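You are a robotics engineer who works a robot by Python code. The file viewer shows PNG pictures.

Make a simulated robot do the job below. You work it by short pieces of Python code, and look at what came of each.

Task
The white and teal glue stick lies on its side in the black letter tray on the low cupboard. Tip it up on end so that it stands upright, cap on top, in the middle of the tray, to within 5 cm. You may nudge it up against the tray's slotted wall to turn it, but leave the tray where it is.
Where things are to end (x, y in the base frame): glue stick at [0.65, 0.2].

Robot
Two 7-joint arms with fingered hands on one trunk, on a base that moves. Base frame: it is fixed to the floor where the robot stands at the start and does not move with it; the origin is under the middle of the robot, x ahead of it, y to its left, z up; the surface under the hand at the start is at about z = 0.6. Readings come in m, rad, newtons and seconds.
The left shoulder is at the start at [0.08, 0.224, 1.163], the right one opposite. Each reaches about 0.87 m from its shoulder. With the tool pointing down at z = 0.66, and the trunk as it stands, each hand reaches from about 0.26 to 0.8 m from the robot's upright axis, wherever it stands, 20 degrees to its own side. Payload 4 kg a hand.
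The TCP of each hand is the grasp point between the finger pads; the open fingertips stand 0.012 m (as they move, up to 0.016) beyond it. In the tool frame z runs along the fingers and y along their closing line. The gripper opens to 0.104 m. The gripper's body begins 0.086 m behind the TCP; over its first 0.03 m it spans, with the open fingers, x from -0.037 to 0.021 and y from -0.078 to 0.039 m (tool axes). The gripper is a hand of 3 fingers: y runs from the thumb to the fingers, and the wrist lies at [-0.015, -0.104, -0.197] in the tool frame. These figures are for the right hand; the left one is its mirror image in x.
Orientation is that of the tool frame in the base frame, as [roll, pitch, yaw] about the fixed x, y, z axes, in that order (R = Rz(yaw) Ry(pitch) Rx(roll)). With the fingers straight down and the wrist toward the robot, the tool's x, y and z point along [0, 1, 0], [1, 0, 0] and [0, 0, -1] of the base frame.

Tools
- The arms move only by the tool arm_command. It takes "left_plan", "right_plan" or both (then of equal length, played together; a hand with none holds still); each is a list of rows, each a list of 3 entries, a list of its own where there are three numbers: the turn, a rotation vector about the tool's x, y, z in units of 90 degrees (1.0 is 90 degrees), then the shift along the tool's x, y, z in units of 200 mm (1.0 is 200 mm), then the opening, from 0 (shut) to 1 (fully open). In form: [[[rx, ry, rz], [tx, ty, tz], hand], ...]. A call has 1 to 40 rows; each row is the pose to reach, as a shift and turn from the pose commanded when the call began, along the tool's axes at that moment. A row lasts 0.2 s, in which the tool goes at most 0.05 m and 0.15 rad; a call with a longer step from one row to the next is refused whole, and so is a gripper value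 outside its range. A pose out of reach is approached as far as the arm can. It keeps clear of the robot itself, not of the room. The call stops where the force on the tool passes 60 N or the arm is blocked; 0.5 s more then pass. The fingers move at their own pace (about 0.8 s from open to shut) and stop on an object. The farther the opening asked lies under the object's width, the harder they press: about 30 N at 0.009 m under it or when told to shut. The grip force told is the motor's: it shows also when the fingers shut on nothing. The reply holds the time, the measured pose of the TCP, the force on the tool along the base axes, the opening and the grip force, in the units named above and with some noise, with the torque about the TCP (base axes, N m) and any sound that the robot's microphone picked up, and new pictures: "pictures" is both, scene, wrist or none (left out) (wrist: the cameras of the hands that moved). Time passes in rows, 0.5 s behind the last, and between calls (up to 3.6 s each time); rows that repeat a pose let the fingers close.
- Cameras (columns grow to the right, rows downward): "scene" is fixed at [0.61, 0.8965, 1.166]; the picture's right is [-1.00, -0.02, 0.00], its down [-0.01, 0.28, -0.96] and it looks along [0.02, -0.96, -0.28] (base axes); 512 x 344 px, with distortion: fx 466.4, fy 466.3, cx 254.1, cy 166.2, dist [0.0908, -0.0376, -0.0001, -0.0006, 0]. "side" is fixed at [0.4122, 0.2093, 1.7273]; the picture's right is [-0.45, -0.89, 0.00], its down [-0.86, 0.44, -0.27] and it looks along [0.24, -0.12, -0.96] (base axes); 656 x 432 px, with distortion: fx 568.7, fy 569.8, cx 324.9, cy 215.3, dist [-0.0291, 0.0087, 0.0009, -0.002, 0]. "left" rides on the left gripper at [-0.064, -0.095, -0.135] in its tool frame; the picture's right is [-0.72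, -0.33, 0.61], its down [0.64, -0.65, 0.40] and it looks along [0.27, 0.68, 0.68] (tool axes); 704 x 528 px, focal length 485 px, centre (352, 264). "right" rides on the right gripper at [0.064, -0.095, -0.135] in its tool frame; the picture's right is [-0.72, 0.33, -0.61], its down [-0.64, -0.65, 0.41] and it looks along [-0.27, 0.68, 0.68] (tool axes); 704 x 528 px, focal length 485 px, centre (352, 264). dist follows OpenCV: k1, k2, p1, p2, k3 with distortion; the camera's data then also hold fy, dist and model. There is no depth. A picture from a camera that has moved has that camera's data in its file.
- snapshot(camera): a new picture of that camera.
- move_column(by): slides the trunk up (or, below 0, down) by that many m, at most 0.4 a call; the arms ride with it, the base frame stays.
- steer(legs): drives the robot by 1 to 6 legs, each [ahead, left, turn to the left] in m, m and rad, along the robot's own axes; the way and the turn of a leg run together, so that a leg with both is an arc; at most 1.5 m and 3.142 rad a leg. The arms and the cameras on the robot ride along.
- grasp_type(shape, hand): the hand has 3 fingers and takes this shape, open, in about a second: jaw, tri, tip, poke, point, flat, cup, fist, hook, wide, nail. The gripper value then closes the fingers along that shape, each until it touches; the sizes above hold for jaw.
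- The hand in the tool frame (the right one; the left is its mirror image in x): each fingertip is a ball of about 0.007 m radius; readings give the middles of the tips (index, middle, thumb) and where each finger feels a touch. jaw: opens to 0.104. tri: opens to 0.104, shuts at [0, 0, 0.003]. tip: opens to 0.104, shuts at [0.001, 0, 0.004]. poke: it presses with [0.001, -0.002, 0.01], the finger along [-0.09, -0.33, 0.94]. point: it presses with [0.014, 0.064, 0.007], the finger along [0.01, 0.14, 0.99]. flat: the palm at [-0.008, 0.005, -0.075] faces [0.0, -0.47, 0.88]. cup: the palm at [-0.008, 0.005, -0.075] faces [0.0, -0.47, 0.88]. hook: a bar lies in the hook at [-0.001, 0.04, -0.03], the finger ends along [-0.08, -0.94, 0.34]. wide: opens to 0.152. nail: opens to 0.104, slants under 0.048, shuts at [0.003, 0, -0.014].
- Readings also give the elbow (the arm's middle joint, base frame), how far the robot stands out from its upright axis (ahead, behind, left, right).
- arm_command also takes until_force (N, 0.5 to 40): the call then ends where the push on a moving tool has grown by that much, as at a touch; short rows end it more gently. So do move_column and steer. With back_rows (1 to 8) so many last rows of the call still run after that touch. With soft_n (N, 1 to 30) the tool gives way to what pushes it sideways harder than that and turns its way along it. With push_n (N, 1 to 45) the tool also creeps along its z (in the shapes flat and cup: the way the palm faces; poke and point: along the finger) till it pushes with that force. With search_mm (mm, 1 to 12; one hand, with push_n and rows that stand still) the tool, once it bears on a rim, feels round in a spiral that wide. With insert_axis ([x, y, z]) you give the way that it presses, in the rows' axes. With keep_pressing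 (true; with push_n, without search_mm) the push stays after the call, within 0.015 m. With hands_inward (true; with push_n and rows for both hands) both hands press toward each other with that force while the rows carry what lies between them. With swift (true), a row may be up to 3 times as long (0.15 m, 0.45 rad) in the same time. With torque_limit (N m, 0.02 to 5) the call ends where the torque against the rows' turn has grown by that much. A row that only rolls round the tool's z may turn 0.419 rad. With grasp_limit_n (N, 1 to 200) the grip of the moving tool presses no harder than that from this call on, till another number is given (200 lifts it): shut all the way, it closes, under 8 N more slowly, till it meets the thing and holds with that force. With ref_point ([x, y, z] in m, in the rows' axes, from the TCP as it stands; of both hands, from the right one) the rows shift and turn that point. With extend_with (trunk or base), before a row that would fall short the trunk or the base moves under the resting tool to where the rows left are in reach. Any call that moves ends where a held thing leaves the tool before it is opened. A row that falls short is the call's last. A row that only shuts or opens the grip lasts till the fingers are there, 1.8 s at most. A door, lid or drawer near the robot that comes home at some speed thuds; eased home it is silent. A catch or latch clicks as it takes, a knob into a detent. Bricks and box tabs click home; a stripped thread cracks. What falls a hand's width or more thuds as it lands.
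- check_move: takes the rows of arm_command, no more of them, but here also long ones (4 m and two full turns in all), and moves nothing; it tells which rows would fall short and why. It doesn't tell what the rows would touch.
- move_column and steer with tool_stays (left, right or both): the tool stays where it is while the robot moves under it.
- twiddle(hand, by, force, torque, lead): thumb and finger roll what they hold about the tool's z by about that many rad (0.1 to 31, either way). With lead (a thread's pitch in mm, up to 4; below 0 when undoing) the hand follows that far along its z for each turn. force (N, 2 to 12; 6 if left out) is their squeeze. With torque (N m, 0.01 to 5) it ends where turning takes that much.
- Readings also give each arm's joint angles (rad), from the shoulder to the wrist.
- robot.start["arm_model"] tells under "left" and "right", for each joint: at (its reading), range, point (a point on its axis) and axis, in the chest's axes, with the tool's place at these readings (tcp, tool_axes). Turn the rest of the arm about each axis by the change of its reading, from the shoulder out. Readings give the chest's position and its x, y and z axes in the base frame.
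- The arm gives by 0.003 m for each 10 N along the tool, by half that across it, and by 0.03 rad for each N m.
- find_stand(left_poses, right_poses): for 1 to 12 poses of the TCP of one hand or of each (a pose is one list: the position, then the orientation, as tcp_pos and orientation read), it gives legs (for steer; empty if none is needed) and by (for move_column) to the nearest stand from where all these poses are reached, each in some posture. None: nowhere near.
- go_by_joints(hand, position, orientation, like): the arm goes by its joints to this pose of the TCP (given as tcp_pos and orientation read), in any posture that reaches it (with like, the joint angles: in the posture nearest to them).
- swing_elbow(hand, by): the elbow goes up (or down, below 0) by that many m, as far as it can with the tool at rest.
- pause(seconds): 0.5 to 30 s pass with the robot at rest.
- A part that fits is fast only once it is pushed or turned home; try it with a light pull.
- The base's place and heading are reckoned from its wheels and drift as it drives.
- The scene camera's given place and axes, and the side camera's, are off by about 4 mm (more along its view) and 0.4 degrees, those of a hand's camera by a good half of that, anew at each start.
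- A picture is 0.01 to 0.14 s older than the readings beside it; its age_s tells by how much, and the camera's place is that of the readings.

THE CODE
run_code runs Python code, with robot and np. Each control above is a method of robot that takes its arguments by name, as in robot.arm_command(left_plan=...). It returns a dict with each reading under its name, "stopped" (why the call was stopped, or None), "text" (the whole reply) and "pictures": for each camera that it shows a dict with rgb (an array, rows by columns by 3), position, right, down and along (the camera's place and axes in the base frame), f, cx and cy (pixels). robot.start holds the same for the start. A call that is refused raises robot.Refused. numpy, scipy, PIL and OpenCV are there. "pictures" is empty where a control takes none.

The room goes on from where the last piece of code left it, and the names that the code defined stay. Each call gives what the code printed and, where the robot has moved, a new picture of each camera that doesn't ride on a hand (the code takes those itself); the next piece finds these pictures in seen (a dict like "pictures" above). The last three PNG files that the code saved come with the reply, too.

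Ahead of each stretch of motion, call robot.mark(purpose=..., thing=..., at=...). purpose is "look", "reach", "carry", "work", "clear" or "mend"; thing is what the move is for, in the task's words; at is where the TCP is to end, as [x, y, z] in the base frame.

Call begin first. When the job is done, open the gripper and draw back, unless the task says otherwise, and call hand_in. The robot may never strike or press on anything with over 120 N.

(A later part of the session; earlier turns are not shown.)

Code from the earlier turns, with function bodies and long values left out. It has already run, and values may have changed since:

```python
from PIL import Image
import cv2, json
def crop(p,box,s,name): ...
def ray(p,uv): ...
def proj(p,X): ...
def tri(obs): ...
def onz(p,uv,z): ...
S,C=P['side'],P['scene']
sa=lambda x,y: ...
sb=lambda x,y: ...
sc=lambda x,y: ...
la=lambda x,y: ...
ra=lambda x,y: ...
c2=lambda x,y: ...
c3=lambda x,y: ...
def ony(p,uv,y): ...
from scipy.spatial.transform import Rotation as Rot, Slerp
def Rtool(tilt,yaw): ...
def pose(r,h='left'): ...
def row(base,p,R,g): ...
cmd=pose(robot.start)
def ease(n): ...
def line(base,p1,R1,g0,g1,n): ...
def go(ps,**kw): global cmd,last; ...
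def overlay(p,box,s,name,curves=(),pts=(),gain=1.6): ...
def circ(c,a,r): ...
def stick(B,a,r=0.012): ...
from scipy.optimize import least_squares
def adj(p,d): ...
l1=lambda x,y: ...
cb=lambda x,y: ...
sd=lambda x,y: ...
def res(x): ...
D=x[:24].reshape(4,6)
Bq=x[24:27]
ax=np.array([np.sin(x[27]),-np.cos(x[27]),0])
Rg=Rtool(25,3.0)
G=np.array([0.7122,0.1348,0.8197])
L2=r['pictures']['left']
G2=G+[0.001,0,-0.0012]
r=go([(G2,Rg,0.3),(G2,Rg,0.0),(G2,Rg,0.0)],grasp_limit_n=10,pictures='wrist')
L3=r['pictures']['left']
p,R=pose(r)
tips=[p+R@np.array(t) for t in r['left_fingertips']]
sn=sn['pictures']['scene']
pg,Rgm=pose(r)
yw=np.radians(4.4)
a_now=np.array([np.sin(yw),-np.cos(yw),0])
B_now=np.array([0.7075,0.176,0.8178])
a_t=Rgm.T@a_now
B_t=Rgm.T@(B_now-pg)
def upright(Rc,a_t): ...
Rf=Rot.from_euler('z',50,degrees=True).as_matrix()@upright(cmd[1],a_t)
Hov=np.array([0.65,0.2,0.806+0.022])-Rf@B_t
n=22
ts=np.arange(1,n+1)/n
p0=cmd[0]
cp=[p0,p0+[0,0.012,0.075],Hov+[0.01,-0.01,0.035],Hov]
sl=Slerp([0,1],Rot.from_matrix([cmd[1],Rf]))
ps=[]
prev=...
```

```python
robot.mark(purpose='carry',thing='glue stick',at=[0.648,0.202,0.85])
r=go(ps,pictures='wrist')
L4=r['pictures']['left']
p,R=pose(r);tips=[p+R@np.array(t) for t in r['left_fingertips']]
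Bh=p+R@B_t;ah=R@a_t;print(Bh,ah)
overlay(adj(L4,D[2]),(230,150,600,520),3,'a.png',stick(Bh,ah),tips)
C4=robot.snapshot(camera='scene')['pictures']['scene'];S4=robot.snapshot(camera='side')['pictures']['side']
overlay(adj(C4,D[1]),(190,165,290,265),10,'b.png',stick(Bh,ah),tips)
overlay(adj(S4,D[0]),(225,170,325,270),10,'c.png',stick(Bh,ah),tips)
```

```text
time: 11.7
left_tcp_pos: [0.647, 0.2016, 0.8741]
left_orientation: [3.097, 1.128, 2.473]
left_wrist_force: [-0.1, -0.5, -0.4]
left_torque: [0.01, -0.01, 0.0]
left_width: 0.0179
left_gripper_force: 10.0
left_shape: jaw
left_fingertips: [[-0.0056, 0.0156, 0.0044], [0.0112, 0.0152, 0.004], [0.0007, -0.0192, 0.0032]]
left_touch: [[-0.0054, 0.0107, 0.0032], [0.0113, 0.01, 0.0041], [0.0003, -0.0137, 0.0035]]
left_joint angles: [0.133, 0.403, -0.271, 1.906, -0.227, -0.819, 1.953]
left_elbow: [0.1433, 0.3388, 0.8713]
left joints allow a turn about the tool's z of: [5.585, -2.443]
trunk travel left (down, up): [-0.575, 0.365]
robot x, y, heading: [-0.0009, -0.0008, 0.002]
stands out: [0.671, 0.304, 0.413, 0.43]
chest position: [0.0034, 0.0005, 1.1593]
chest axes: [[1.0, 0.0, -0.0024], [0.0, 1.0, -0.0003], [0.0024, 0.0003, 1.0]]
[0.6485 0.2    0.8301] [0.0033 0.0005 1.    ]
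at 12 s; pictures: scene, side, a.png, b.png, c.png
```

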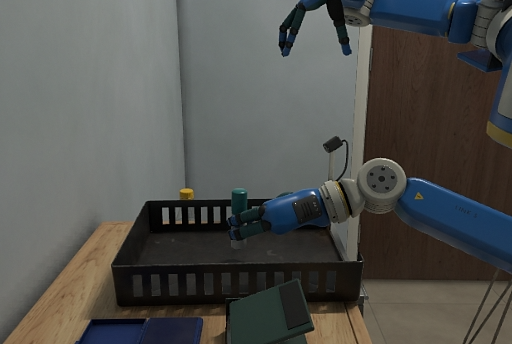

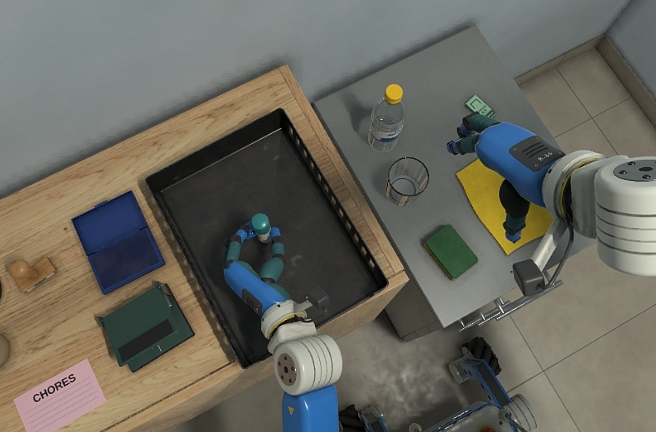

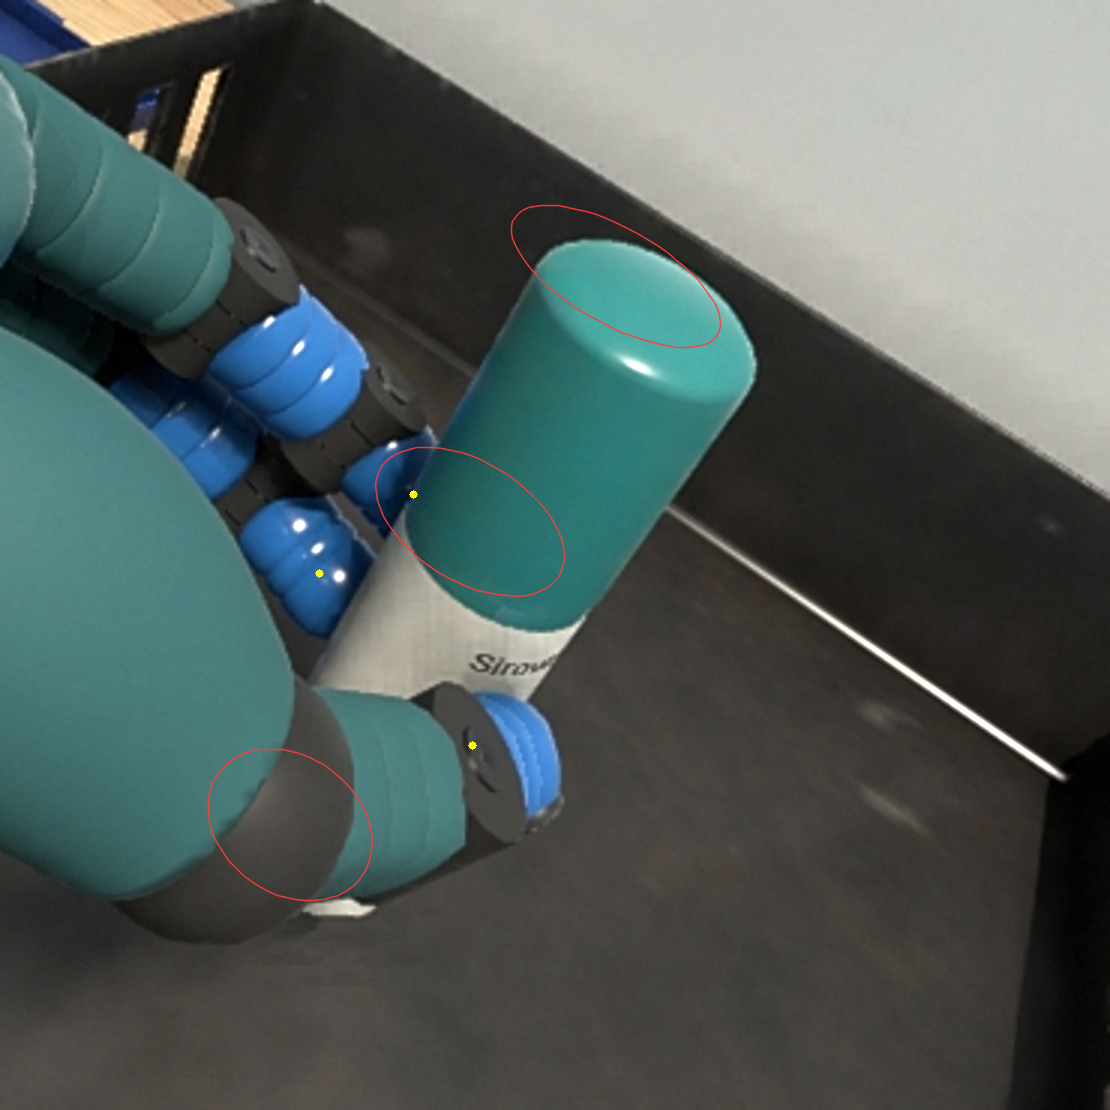

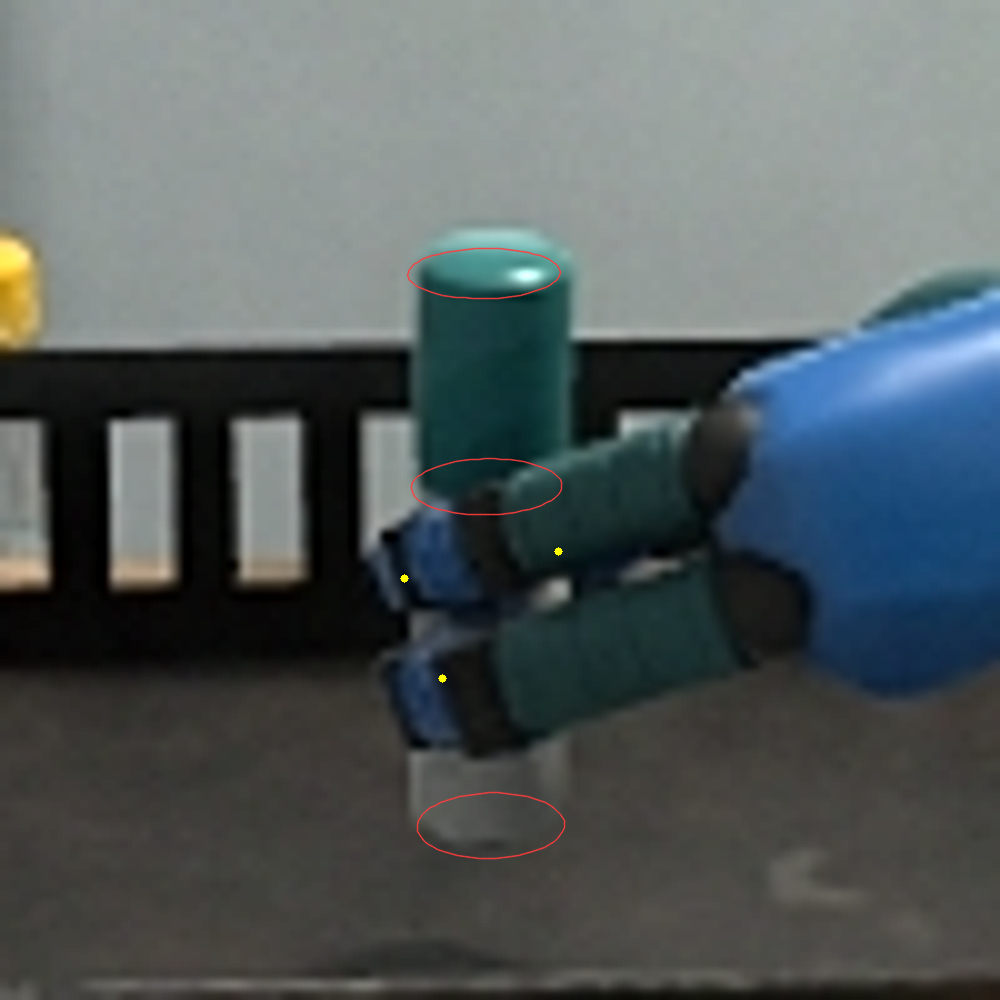

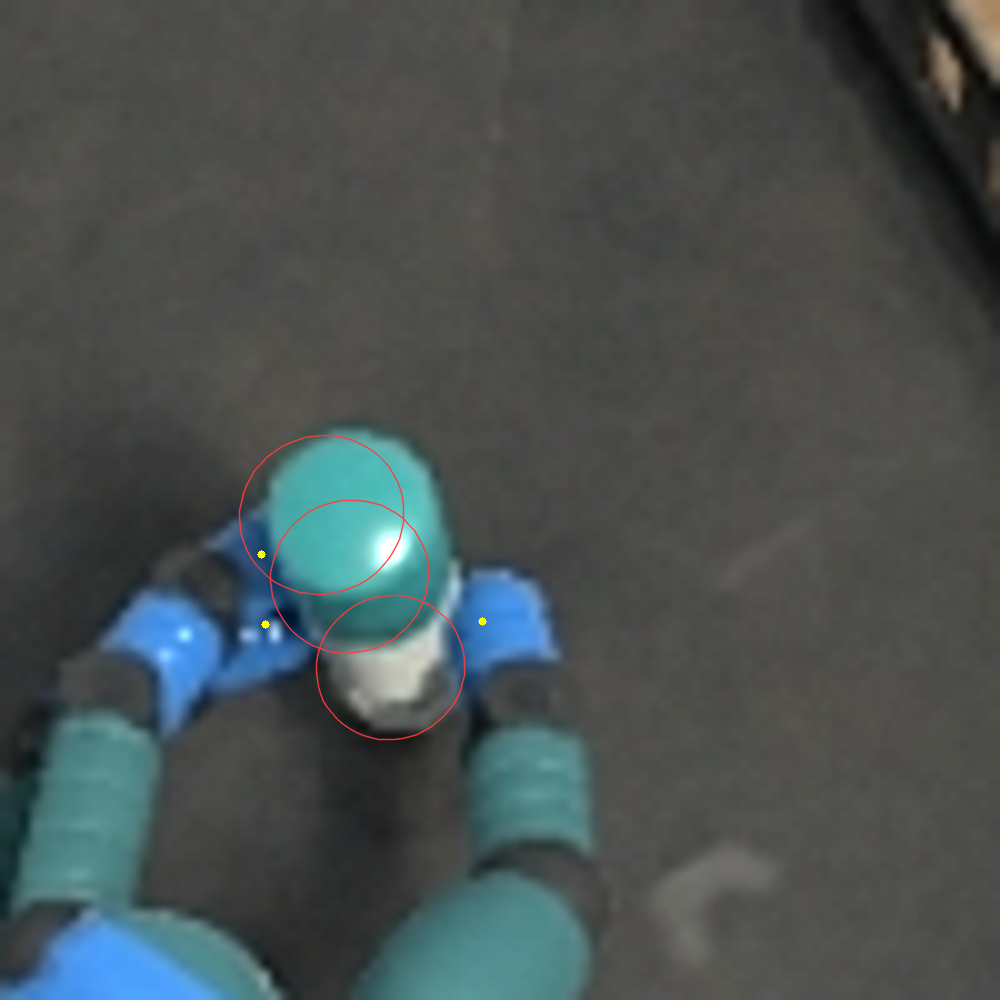

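```python
f4=lambda x,y:(230+x/3-.5,150+y/3-.5);fc=lambda x,y:(190+x/10-.5,165+y/10-.5);fs=lambda x,y:(225+x/10-.5,170+y/10-.5)
La,Ca,Sa=adj(L4,D[2]),adj(C4,D[1]),adj(S4,D[0])
# silhouette points (on the side edges) and centres
edges=[(La,f4(520,302)),(La,f4(440,445)),(La,f4(400,522)),(La,f4(318,668)),(La,f4(738,410)),(La,f4(600,602)),(La,f4(532,695)),
       (Ca,fc(417,300)),(Ca,fc(415,470)),(Ca,fc(411,790)),(Ca,fc(576,290)),(Ca,fc(574,430)),(Ca,fc(570,790))]
cent=[(La,0.093,f4(646,318),2),(La,0.059,f4(497,556),2),(Ca,0.094,fc(496,260),.7),(Ca,0,fc(490,818),.7),(Sa,0.094,fs(355,512),.6),(Sa,0.059,fs(372,566),.8)]
def res2(x):
    b=x[:3];a=np.array([x[3],x[4],1.]);a/=np.linalg.norm(a);e=[]
    for p_,uv in edges:
        o,v=ray(p_,uv);n_=np.cross(v,a);n_/=np.linalg.norm(n_);e.append((abs(n_@(b-o))-x[5])/(0.0004 if p_ is La else .0008))
    for p_,s,uv,sg in cent: e+=list((proj(p_,b+a*s)[0]-uv)/sg)
    return e
s2=least_squares(res2,np.r_[Bh,0,0,.012],x_scale=1e-3);print(s2.x,np.sqrt(np.diag(np.linalg.inv(s2.jac.T@s2.jac))),np.round(s2.fun,1))
Bh2=s2.x[:3];ah2=np.array([s2.x[3],s2.x[4],1]);ah2/=np.linalg.norm(ah2)
overlay(La,(230,150,600,520),3,'a.png',stick(Bh2,ah2),tips)
overlay(Sa,(225,170,325,270),10,'b.png',stick(Bh2,ah2),tips)
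overlay(Ca,(220,120,480,320),4,'c.png',stick(Bh2,ah2),tips)
```

```text
[ 0.6488  0.195   0.83   -0.0176 -0.0054  0.0122] [0.0005 0.0005 0.0005 0.0075 0.0067 0.0001] [-0.1 -0.1 -0.8 -0.8  0.7 -0.1 -0.9  0.3  0.5  0.9  0.6  0.7  1.  -0.2
  0.9  1.1 -1.  -0.   1.2 -0.  -0.8  1.1 -0.5  1.4 -0. ]
at 12 s; pictures: a.png, b.png, c.png
```

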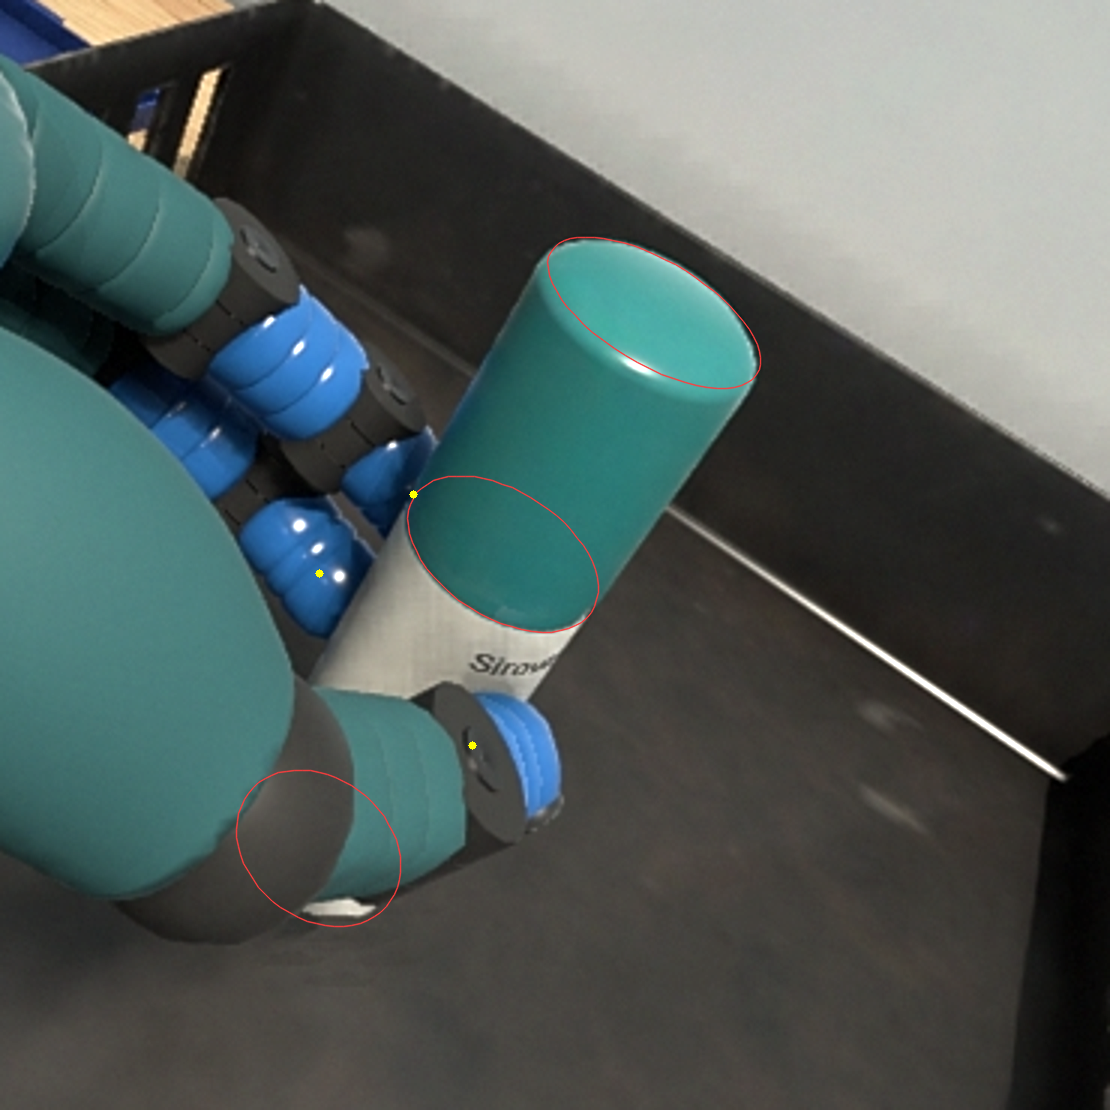

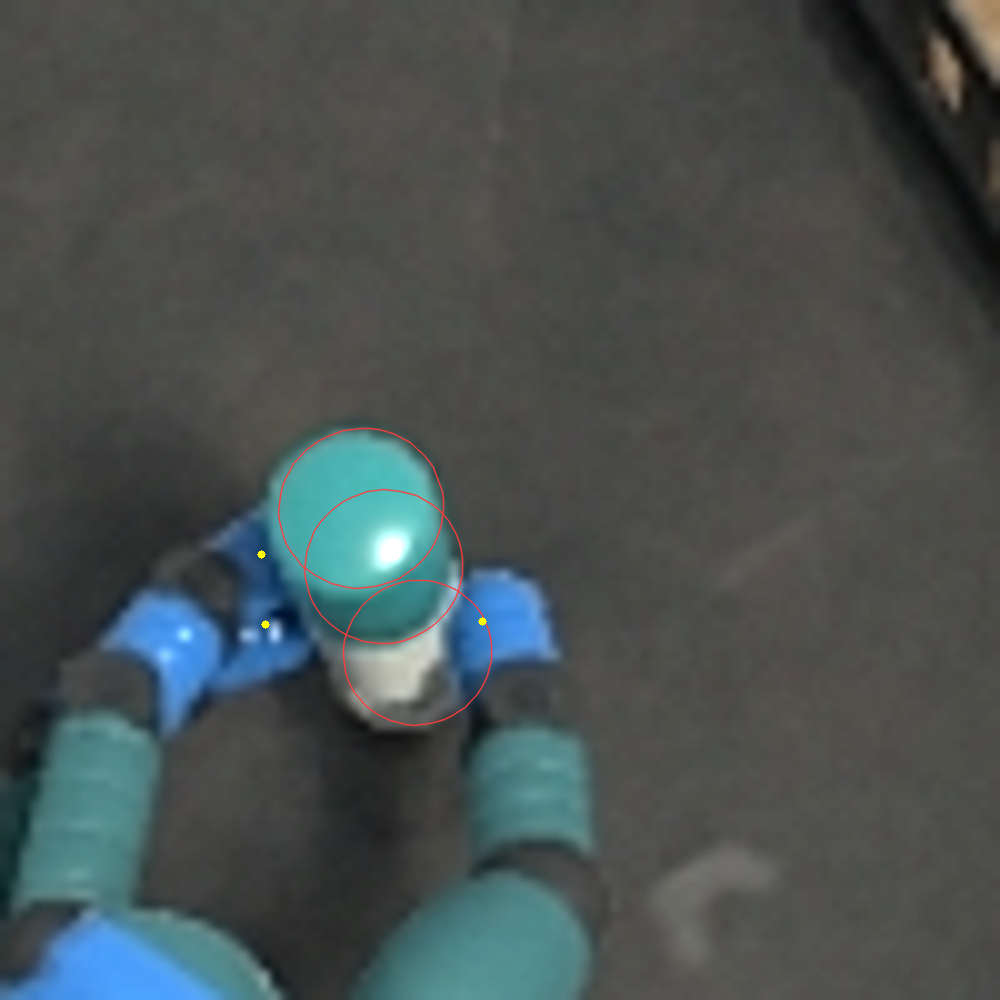

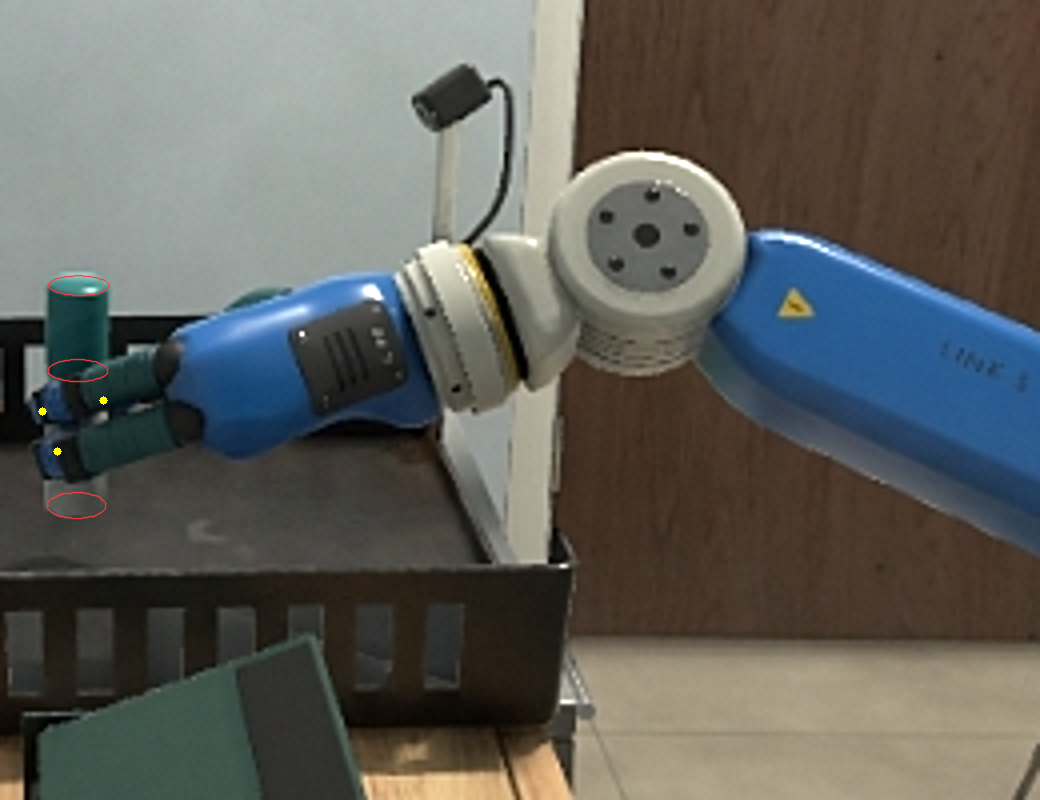

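```python
p,R=pose(r)
a_est=np.array([-0.017,-0.014,1.]);a_est/=np.linalg.norm(a_est)
b_est=np.array([0.6488,0.196,0.830])
k=np.cross(a_est,[0,0,1.]);dR=Rot.from_rotvec(k)
pc,Rc=cmd;b_c=b_est+(pc-p)   # the base as seen from the commanded pose
drops=[.004,.009,.014,.018,.0205,.022,.0232,.0244,.0256,.0268,.028,.029]
ps=[]
for i,dz in enumerate(drops):
    u=min(1,(i+1)/4);Ru=Rot.from_rotvec(k*u).as_matrix()
    ps.append((b_c+np.array([0.001,0.003,0])*u-[0,0,dz]+Ru@(pc-b_c),Ru@Rc,0.0))
r=go(ps,until_force=2.0,pictures='wrist')
L5=r['pictures']['left']
p5,R5=pose(r);tips=[p5+R5@np.array(t) for t in r['left_fingertips']]
B5=p5+R5@R.T@(b_est-p);a5=R5@R.T@a_est;print(B5,a5)
C5=robot.snapshot(camera='scene')['pictures']['scene'];S5=robot.snapshot(camera='side')['pictures']['side']
overlay(adj(L5,D[2]),(230,150,600,520),3,'a.png',stick(B5,a5),tips)
overlay(adj(C5,D[1]),(190,180,290,280),10,'b.png',stick(B5,a5),tips)
overlay(adj(S5,D[0]),(225,170,325,270),10,'c.png',stick(B5,a5),tips)
```

```text
time: 14.6
left_tcp_pos: [0.6475, 0.2041, 0.848]
left_orientation: [3.14, 1.133, 2.513]
left_wrist_force: [-0.4, 0.6, 0.2]
left_torque: [0.0, -0.01, -0.01]
left_width: 0.0168
left_gripper_force: 10.2
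left_shape: jaw
left_fingertips: [[-0.0056, 0.0156, 0.0044], [0.0112, 0.0152, 0.004], [-0.0015, -0.019, 0.0031]]
left_touch: [[-0.0062, 0.0104, 0.0029], [0.0106, 0.0104, 0.005], [-0.0013, -0.0139, 0.0038]]
left_joint angles: [0.113, 0.384, -0.264, 1.843, -0.234, -0.75, 1.963]
left_elbow: [0.137, 0.3381, 0.8666]
left joints allow a turn about the tool's z of: [5.585, -2.443]
trunk travel left (down, up): [-0.575, 0.365]
robot x, y, heading: [-0.0009, -0.0008, 0.002]
stands out: [0.673, 0.304, 0.407, 0.43]
chest position: [0.0033, 0.0004, 1.1593]
chest axes: [[1.0, 0.0, -0.0023], [0.0, 1.0, -0.0003], [0.0023, 0.0003, 1.0]]
stopped in row 12 (left hand): the force on the tool changed by as much as was asked; the commanded pose now lies on the row's line, as far along as the tool got
[0.649  0.1977 0.804 ] [-0.0099  0.0036  0.9999]
at 15 s; pictures: scene, side, a.png, b.png, c.png
```

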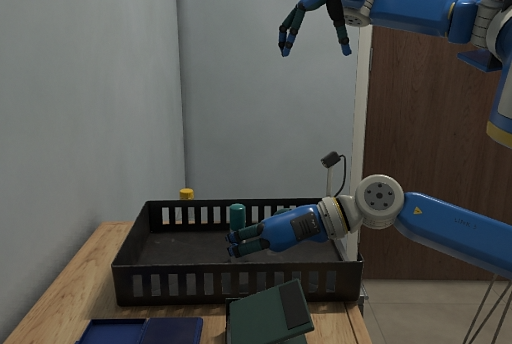

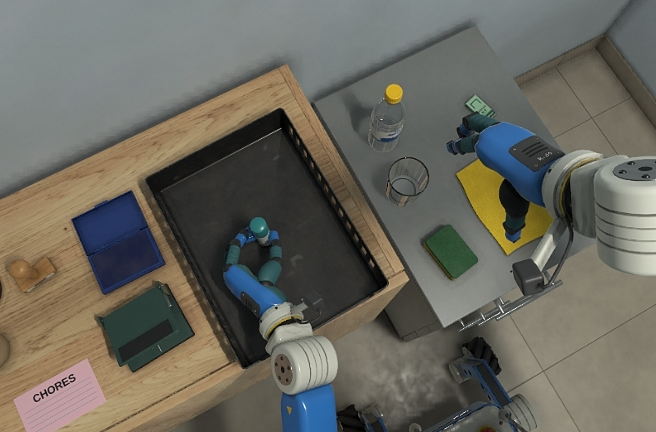

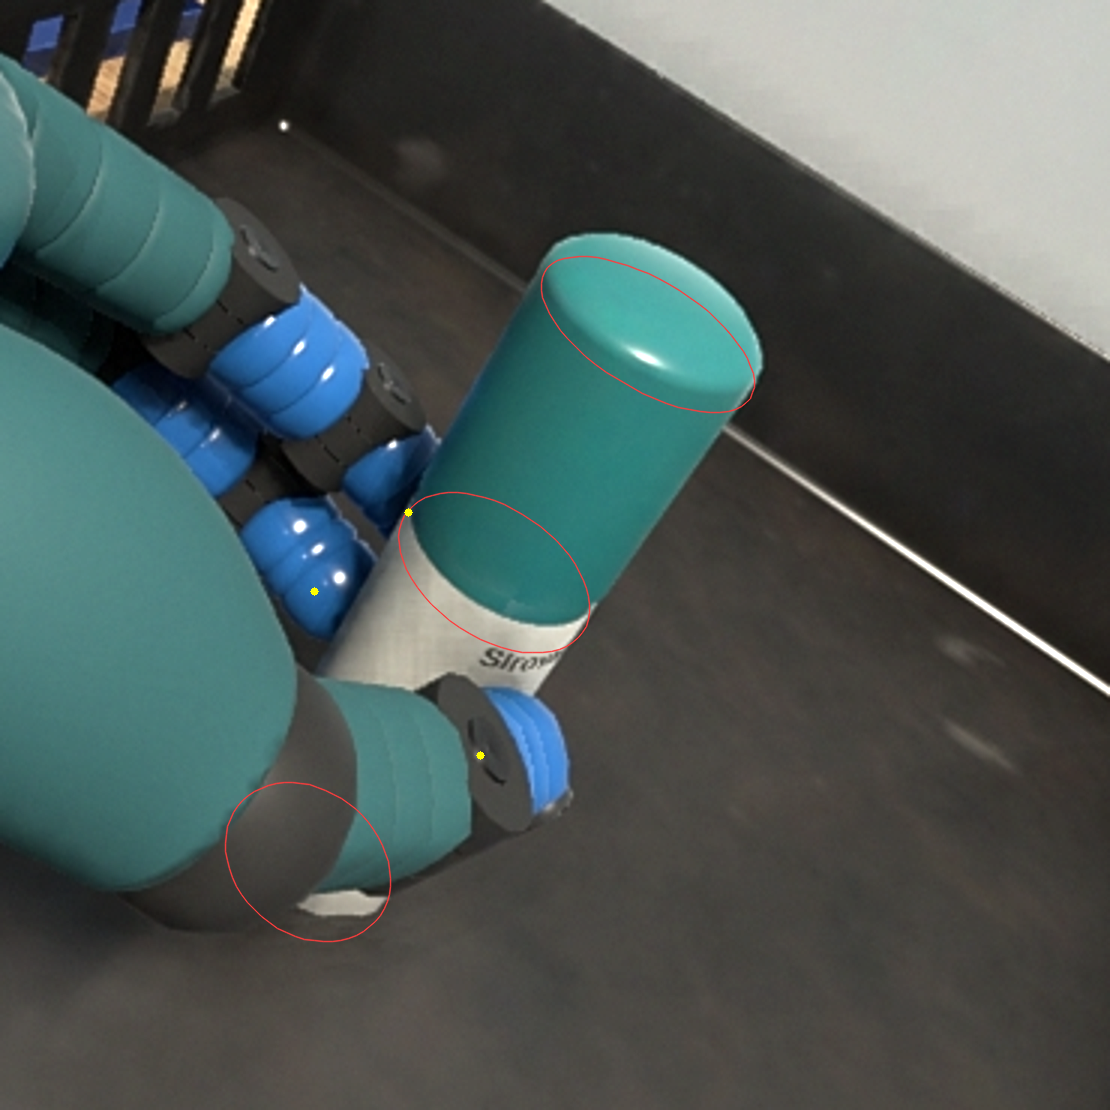

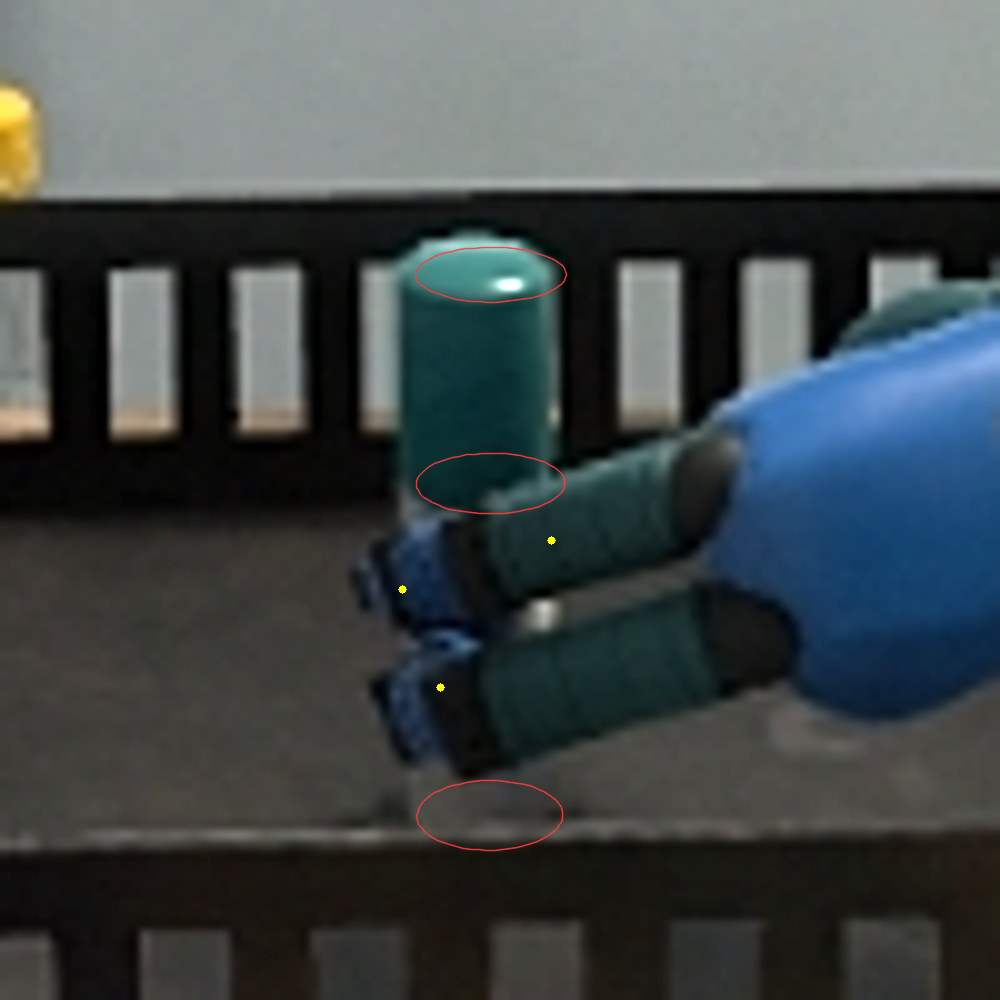

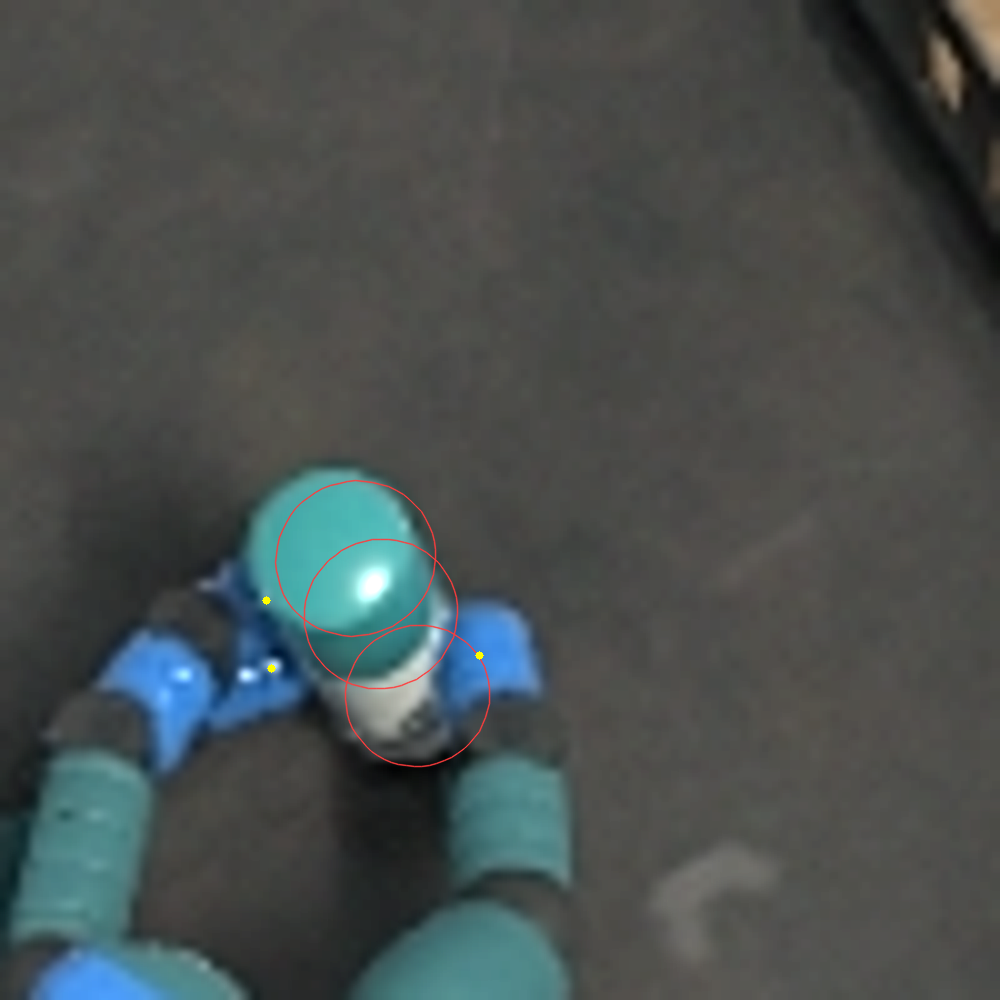

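```python
pc,Rc=cmd
end=np.array([0.565,0.255,0.98])
cp=[pc,pc-0.07*Rc[:,2],end-[0,0,0.06],end]
ps=[(pc,Rc,g) for g in (0.24,0.32,0.46,0.62,0.72)]
for s in ease(9):
    ps.append(((1-s)**3*cp[0]+3*(1-s)**2*s*cp[1]+3*(1-s)*s*s*cp[2]+s**3*cp[3],Rc,min(1,0.76+0.8*s)))
chk=robot.check_move(left_plan=[row(cmd,*q) for q in ps])['text'];print(chk)
if chk.startswith('every row'):
    robot.mark(purpose='clear',thing='glue stick',at=list(end))
    r=go(ps,pictures='wrist')
    Image.fromarray(r['pictures']['left']['rgb']).save('a.png')
```

```text
every row is in reach
left fingertips at the last pose, as now bent (base frame): [[0.581, 0.263, 0.984], [0.575, 0.267, 0.969], [0.558, 0.237, 0.98]]
time: 19.6
left_tcp_pos: [0.5667, 0.2552, 0.98]
left_orientation: [3.14, 1.133, 2.513]
left_wrist_force: [0.8, -0.2, -0.5]
left_torque: [-0.03, -0.03, 0.02]
left_width: 0.1021
left_gripper_force: 0.0
left_shape: jaw
left_fingertips: [[-0.0066, 0.0582, 0.003], [0.011, 0.0594, 0.004], [-0.0003, -0.0606, 0.0013]]
left_joint angles: [0.016, 0.637, -0.08, 2.328, 0.091, -1.091, 1.902]
left_elbow: [0.1038, 0.4118, 0.902]
left joints allow a turn about the tool's z of: [5.934, -1.571]
trunk travel left (down, up): [-0.575, 0.365]
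robot x, y, heading: [-0.0009, -0.0008, 0.002]
stands out: [0.617, 0.304, 0.49, 0.429]
chest position: [0.0032, 0.0009, 1.1591]
chest axes: [[1.0, 0.0, -0.0022], [0.0, 1.0, -0.0007], [0.0022, 0.0007, 1.0]]
at 20 s; pictures: scene, side, a.png
```

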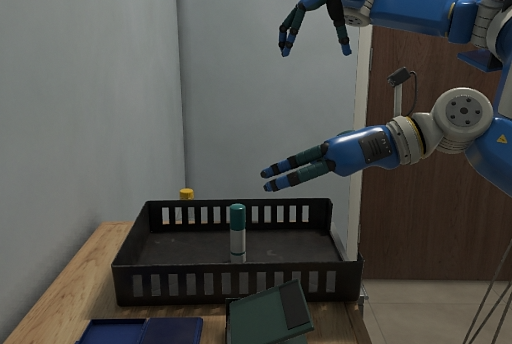

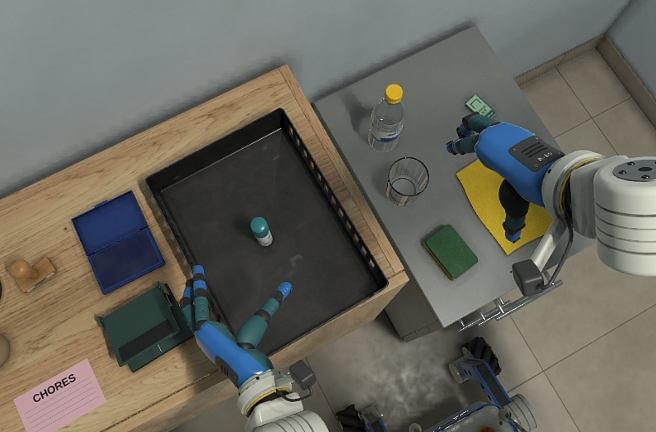

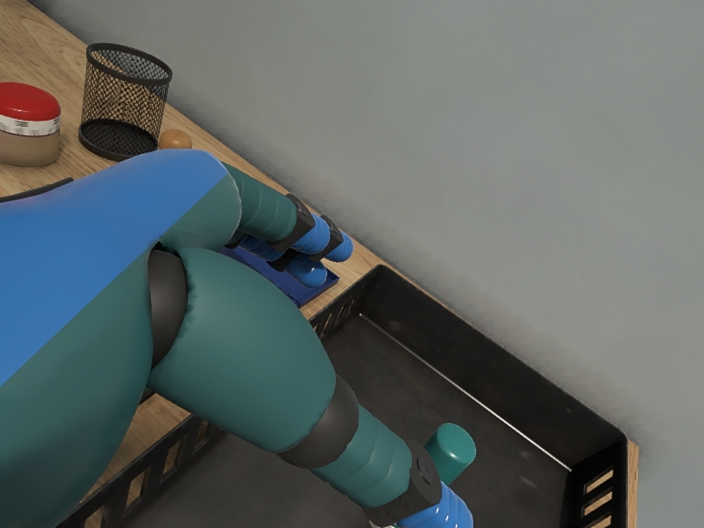

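```python
C6=robot.snapshot(camera='scene')['pictures']['scene'];S6=robot.snapshot(camera='side')['pictures']['side']
top,e=tri([(adj(C6,D[1]),(237.2,206.3)),(adj(S6,D[0]),(257.9,224.3))]);print('top',top,e,'off target',np.linalg.norm(top[:2]-[.65,.2]))
b=np.array([top[0],top[1],0.806])
overlay(adj(C6,D[1]),(190,180,290,280),8,'a.png',stick(b,np.array([0,0,1.])))
overlay(adj(S6,D[0]),(225,190,305,270),10,'b.png',stick(b,np.array([0,0,1.])))
g=lambda p:cv2.cvtColor(p['rgb'],cv2.COLOR_RGB2GRAY)
Image.fromarray(np.dstack([g(S),g(S6),g(S6)])).resize((1312,864)).save('c.png')
```

```text
top [0.6502 0.2004 0.9009] [0.0001, 0.0001] off target 0.0004091454905081178
at 20 s; pictures: a.png, b.png, c.png
```

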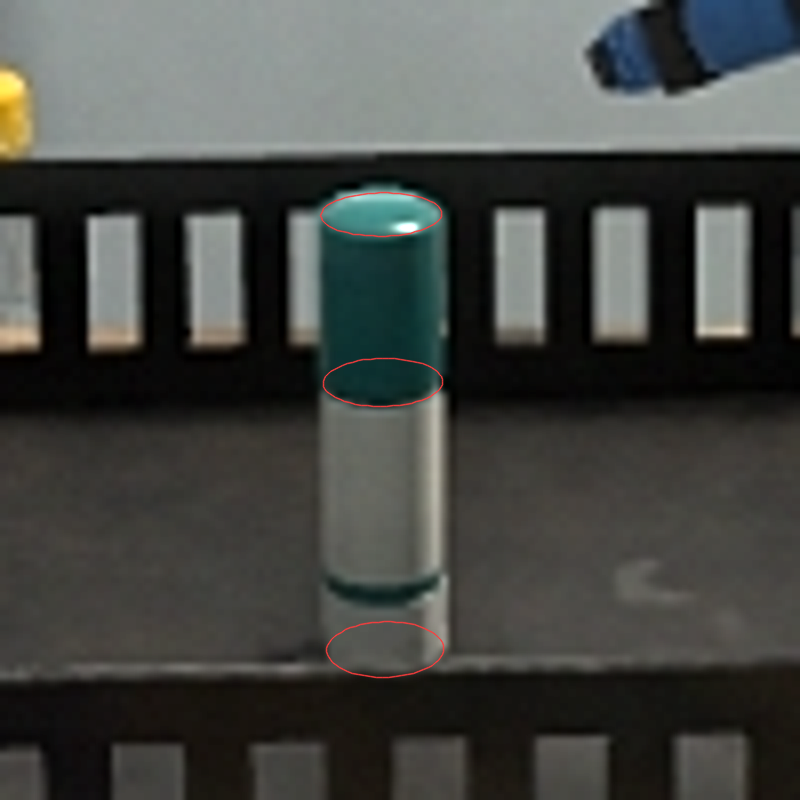

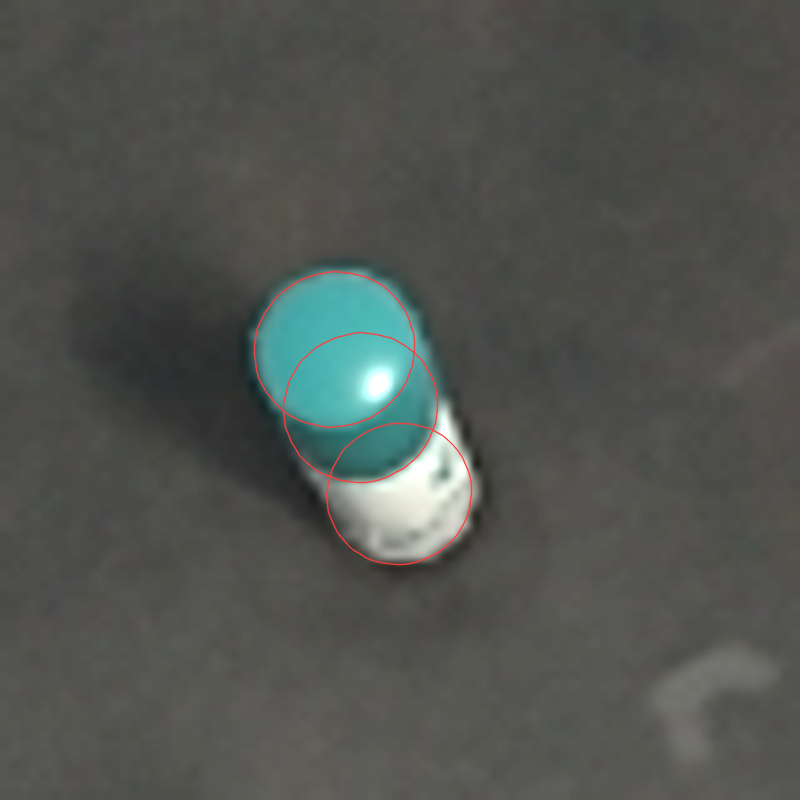

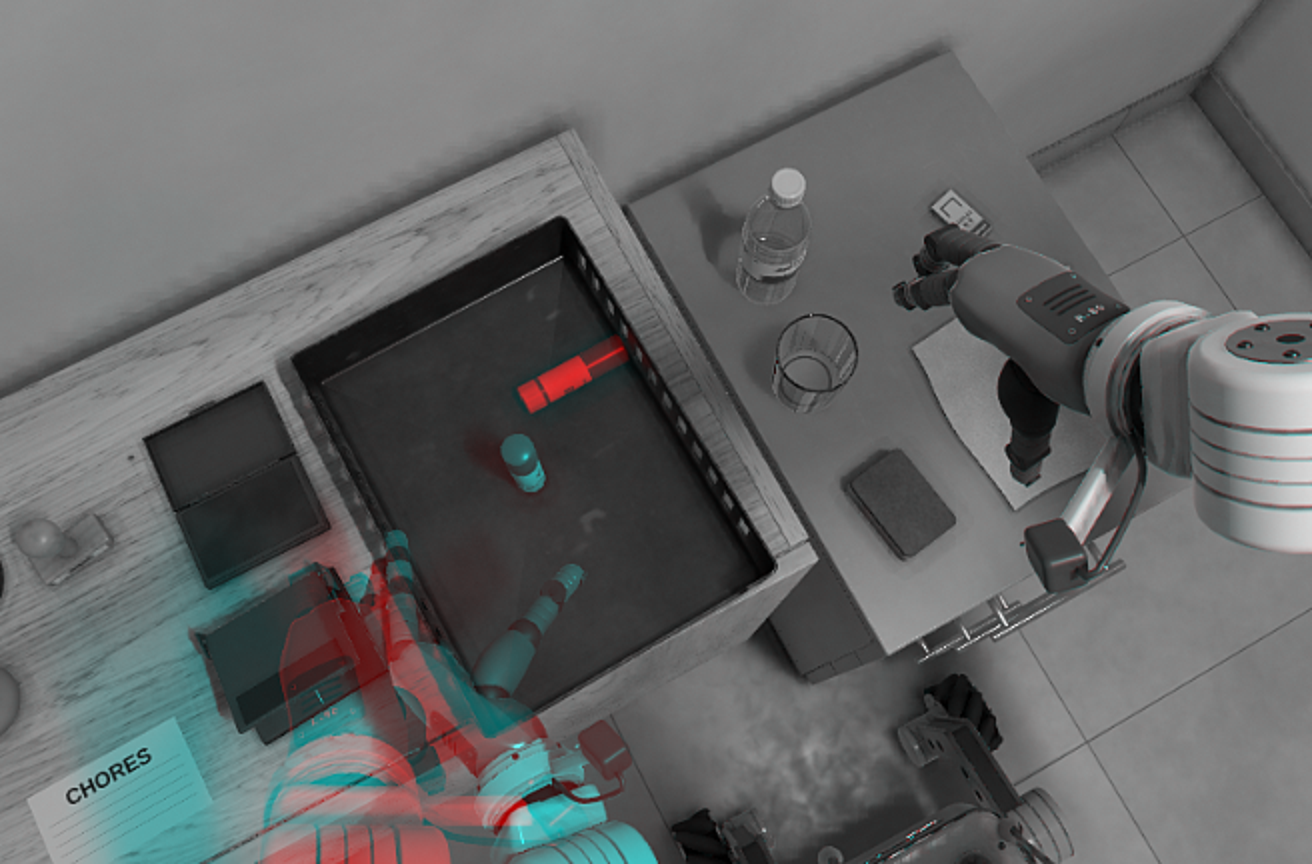

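Request:
hand_in()

```text
Handed in.
```

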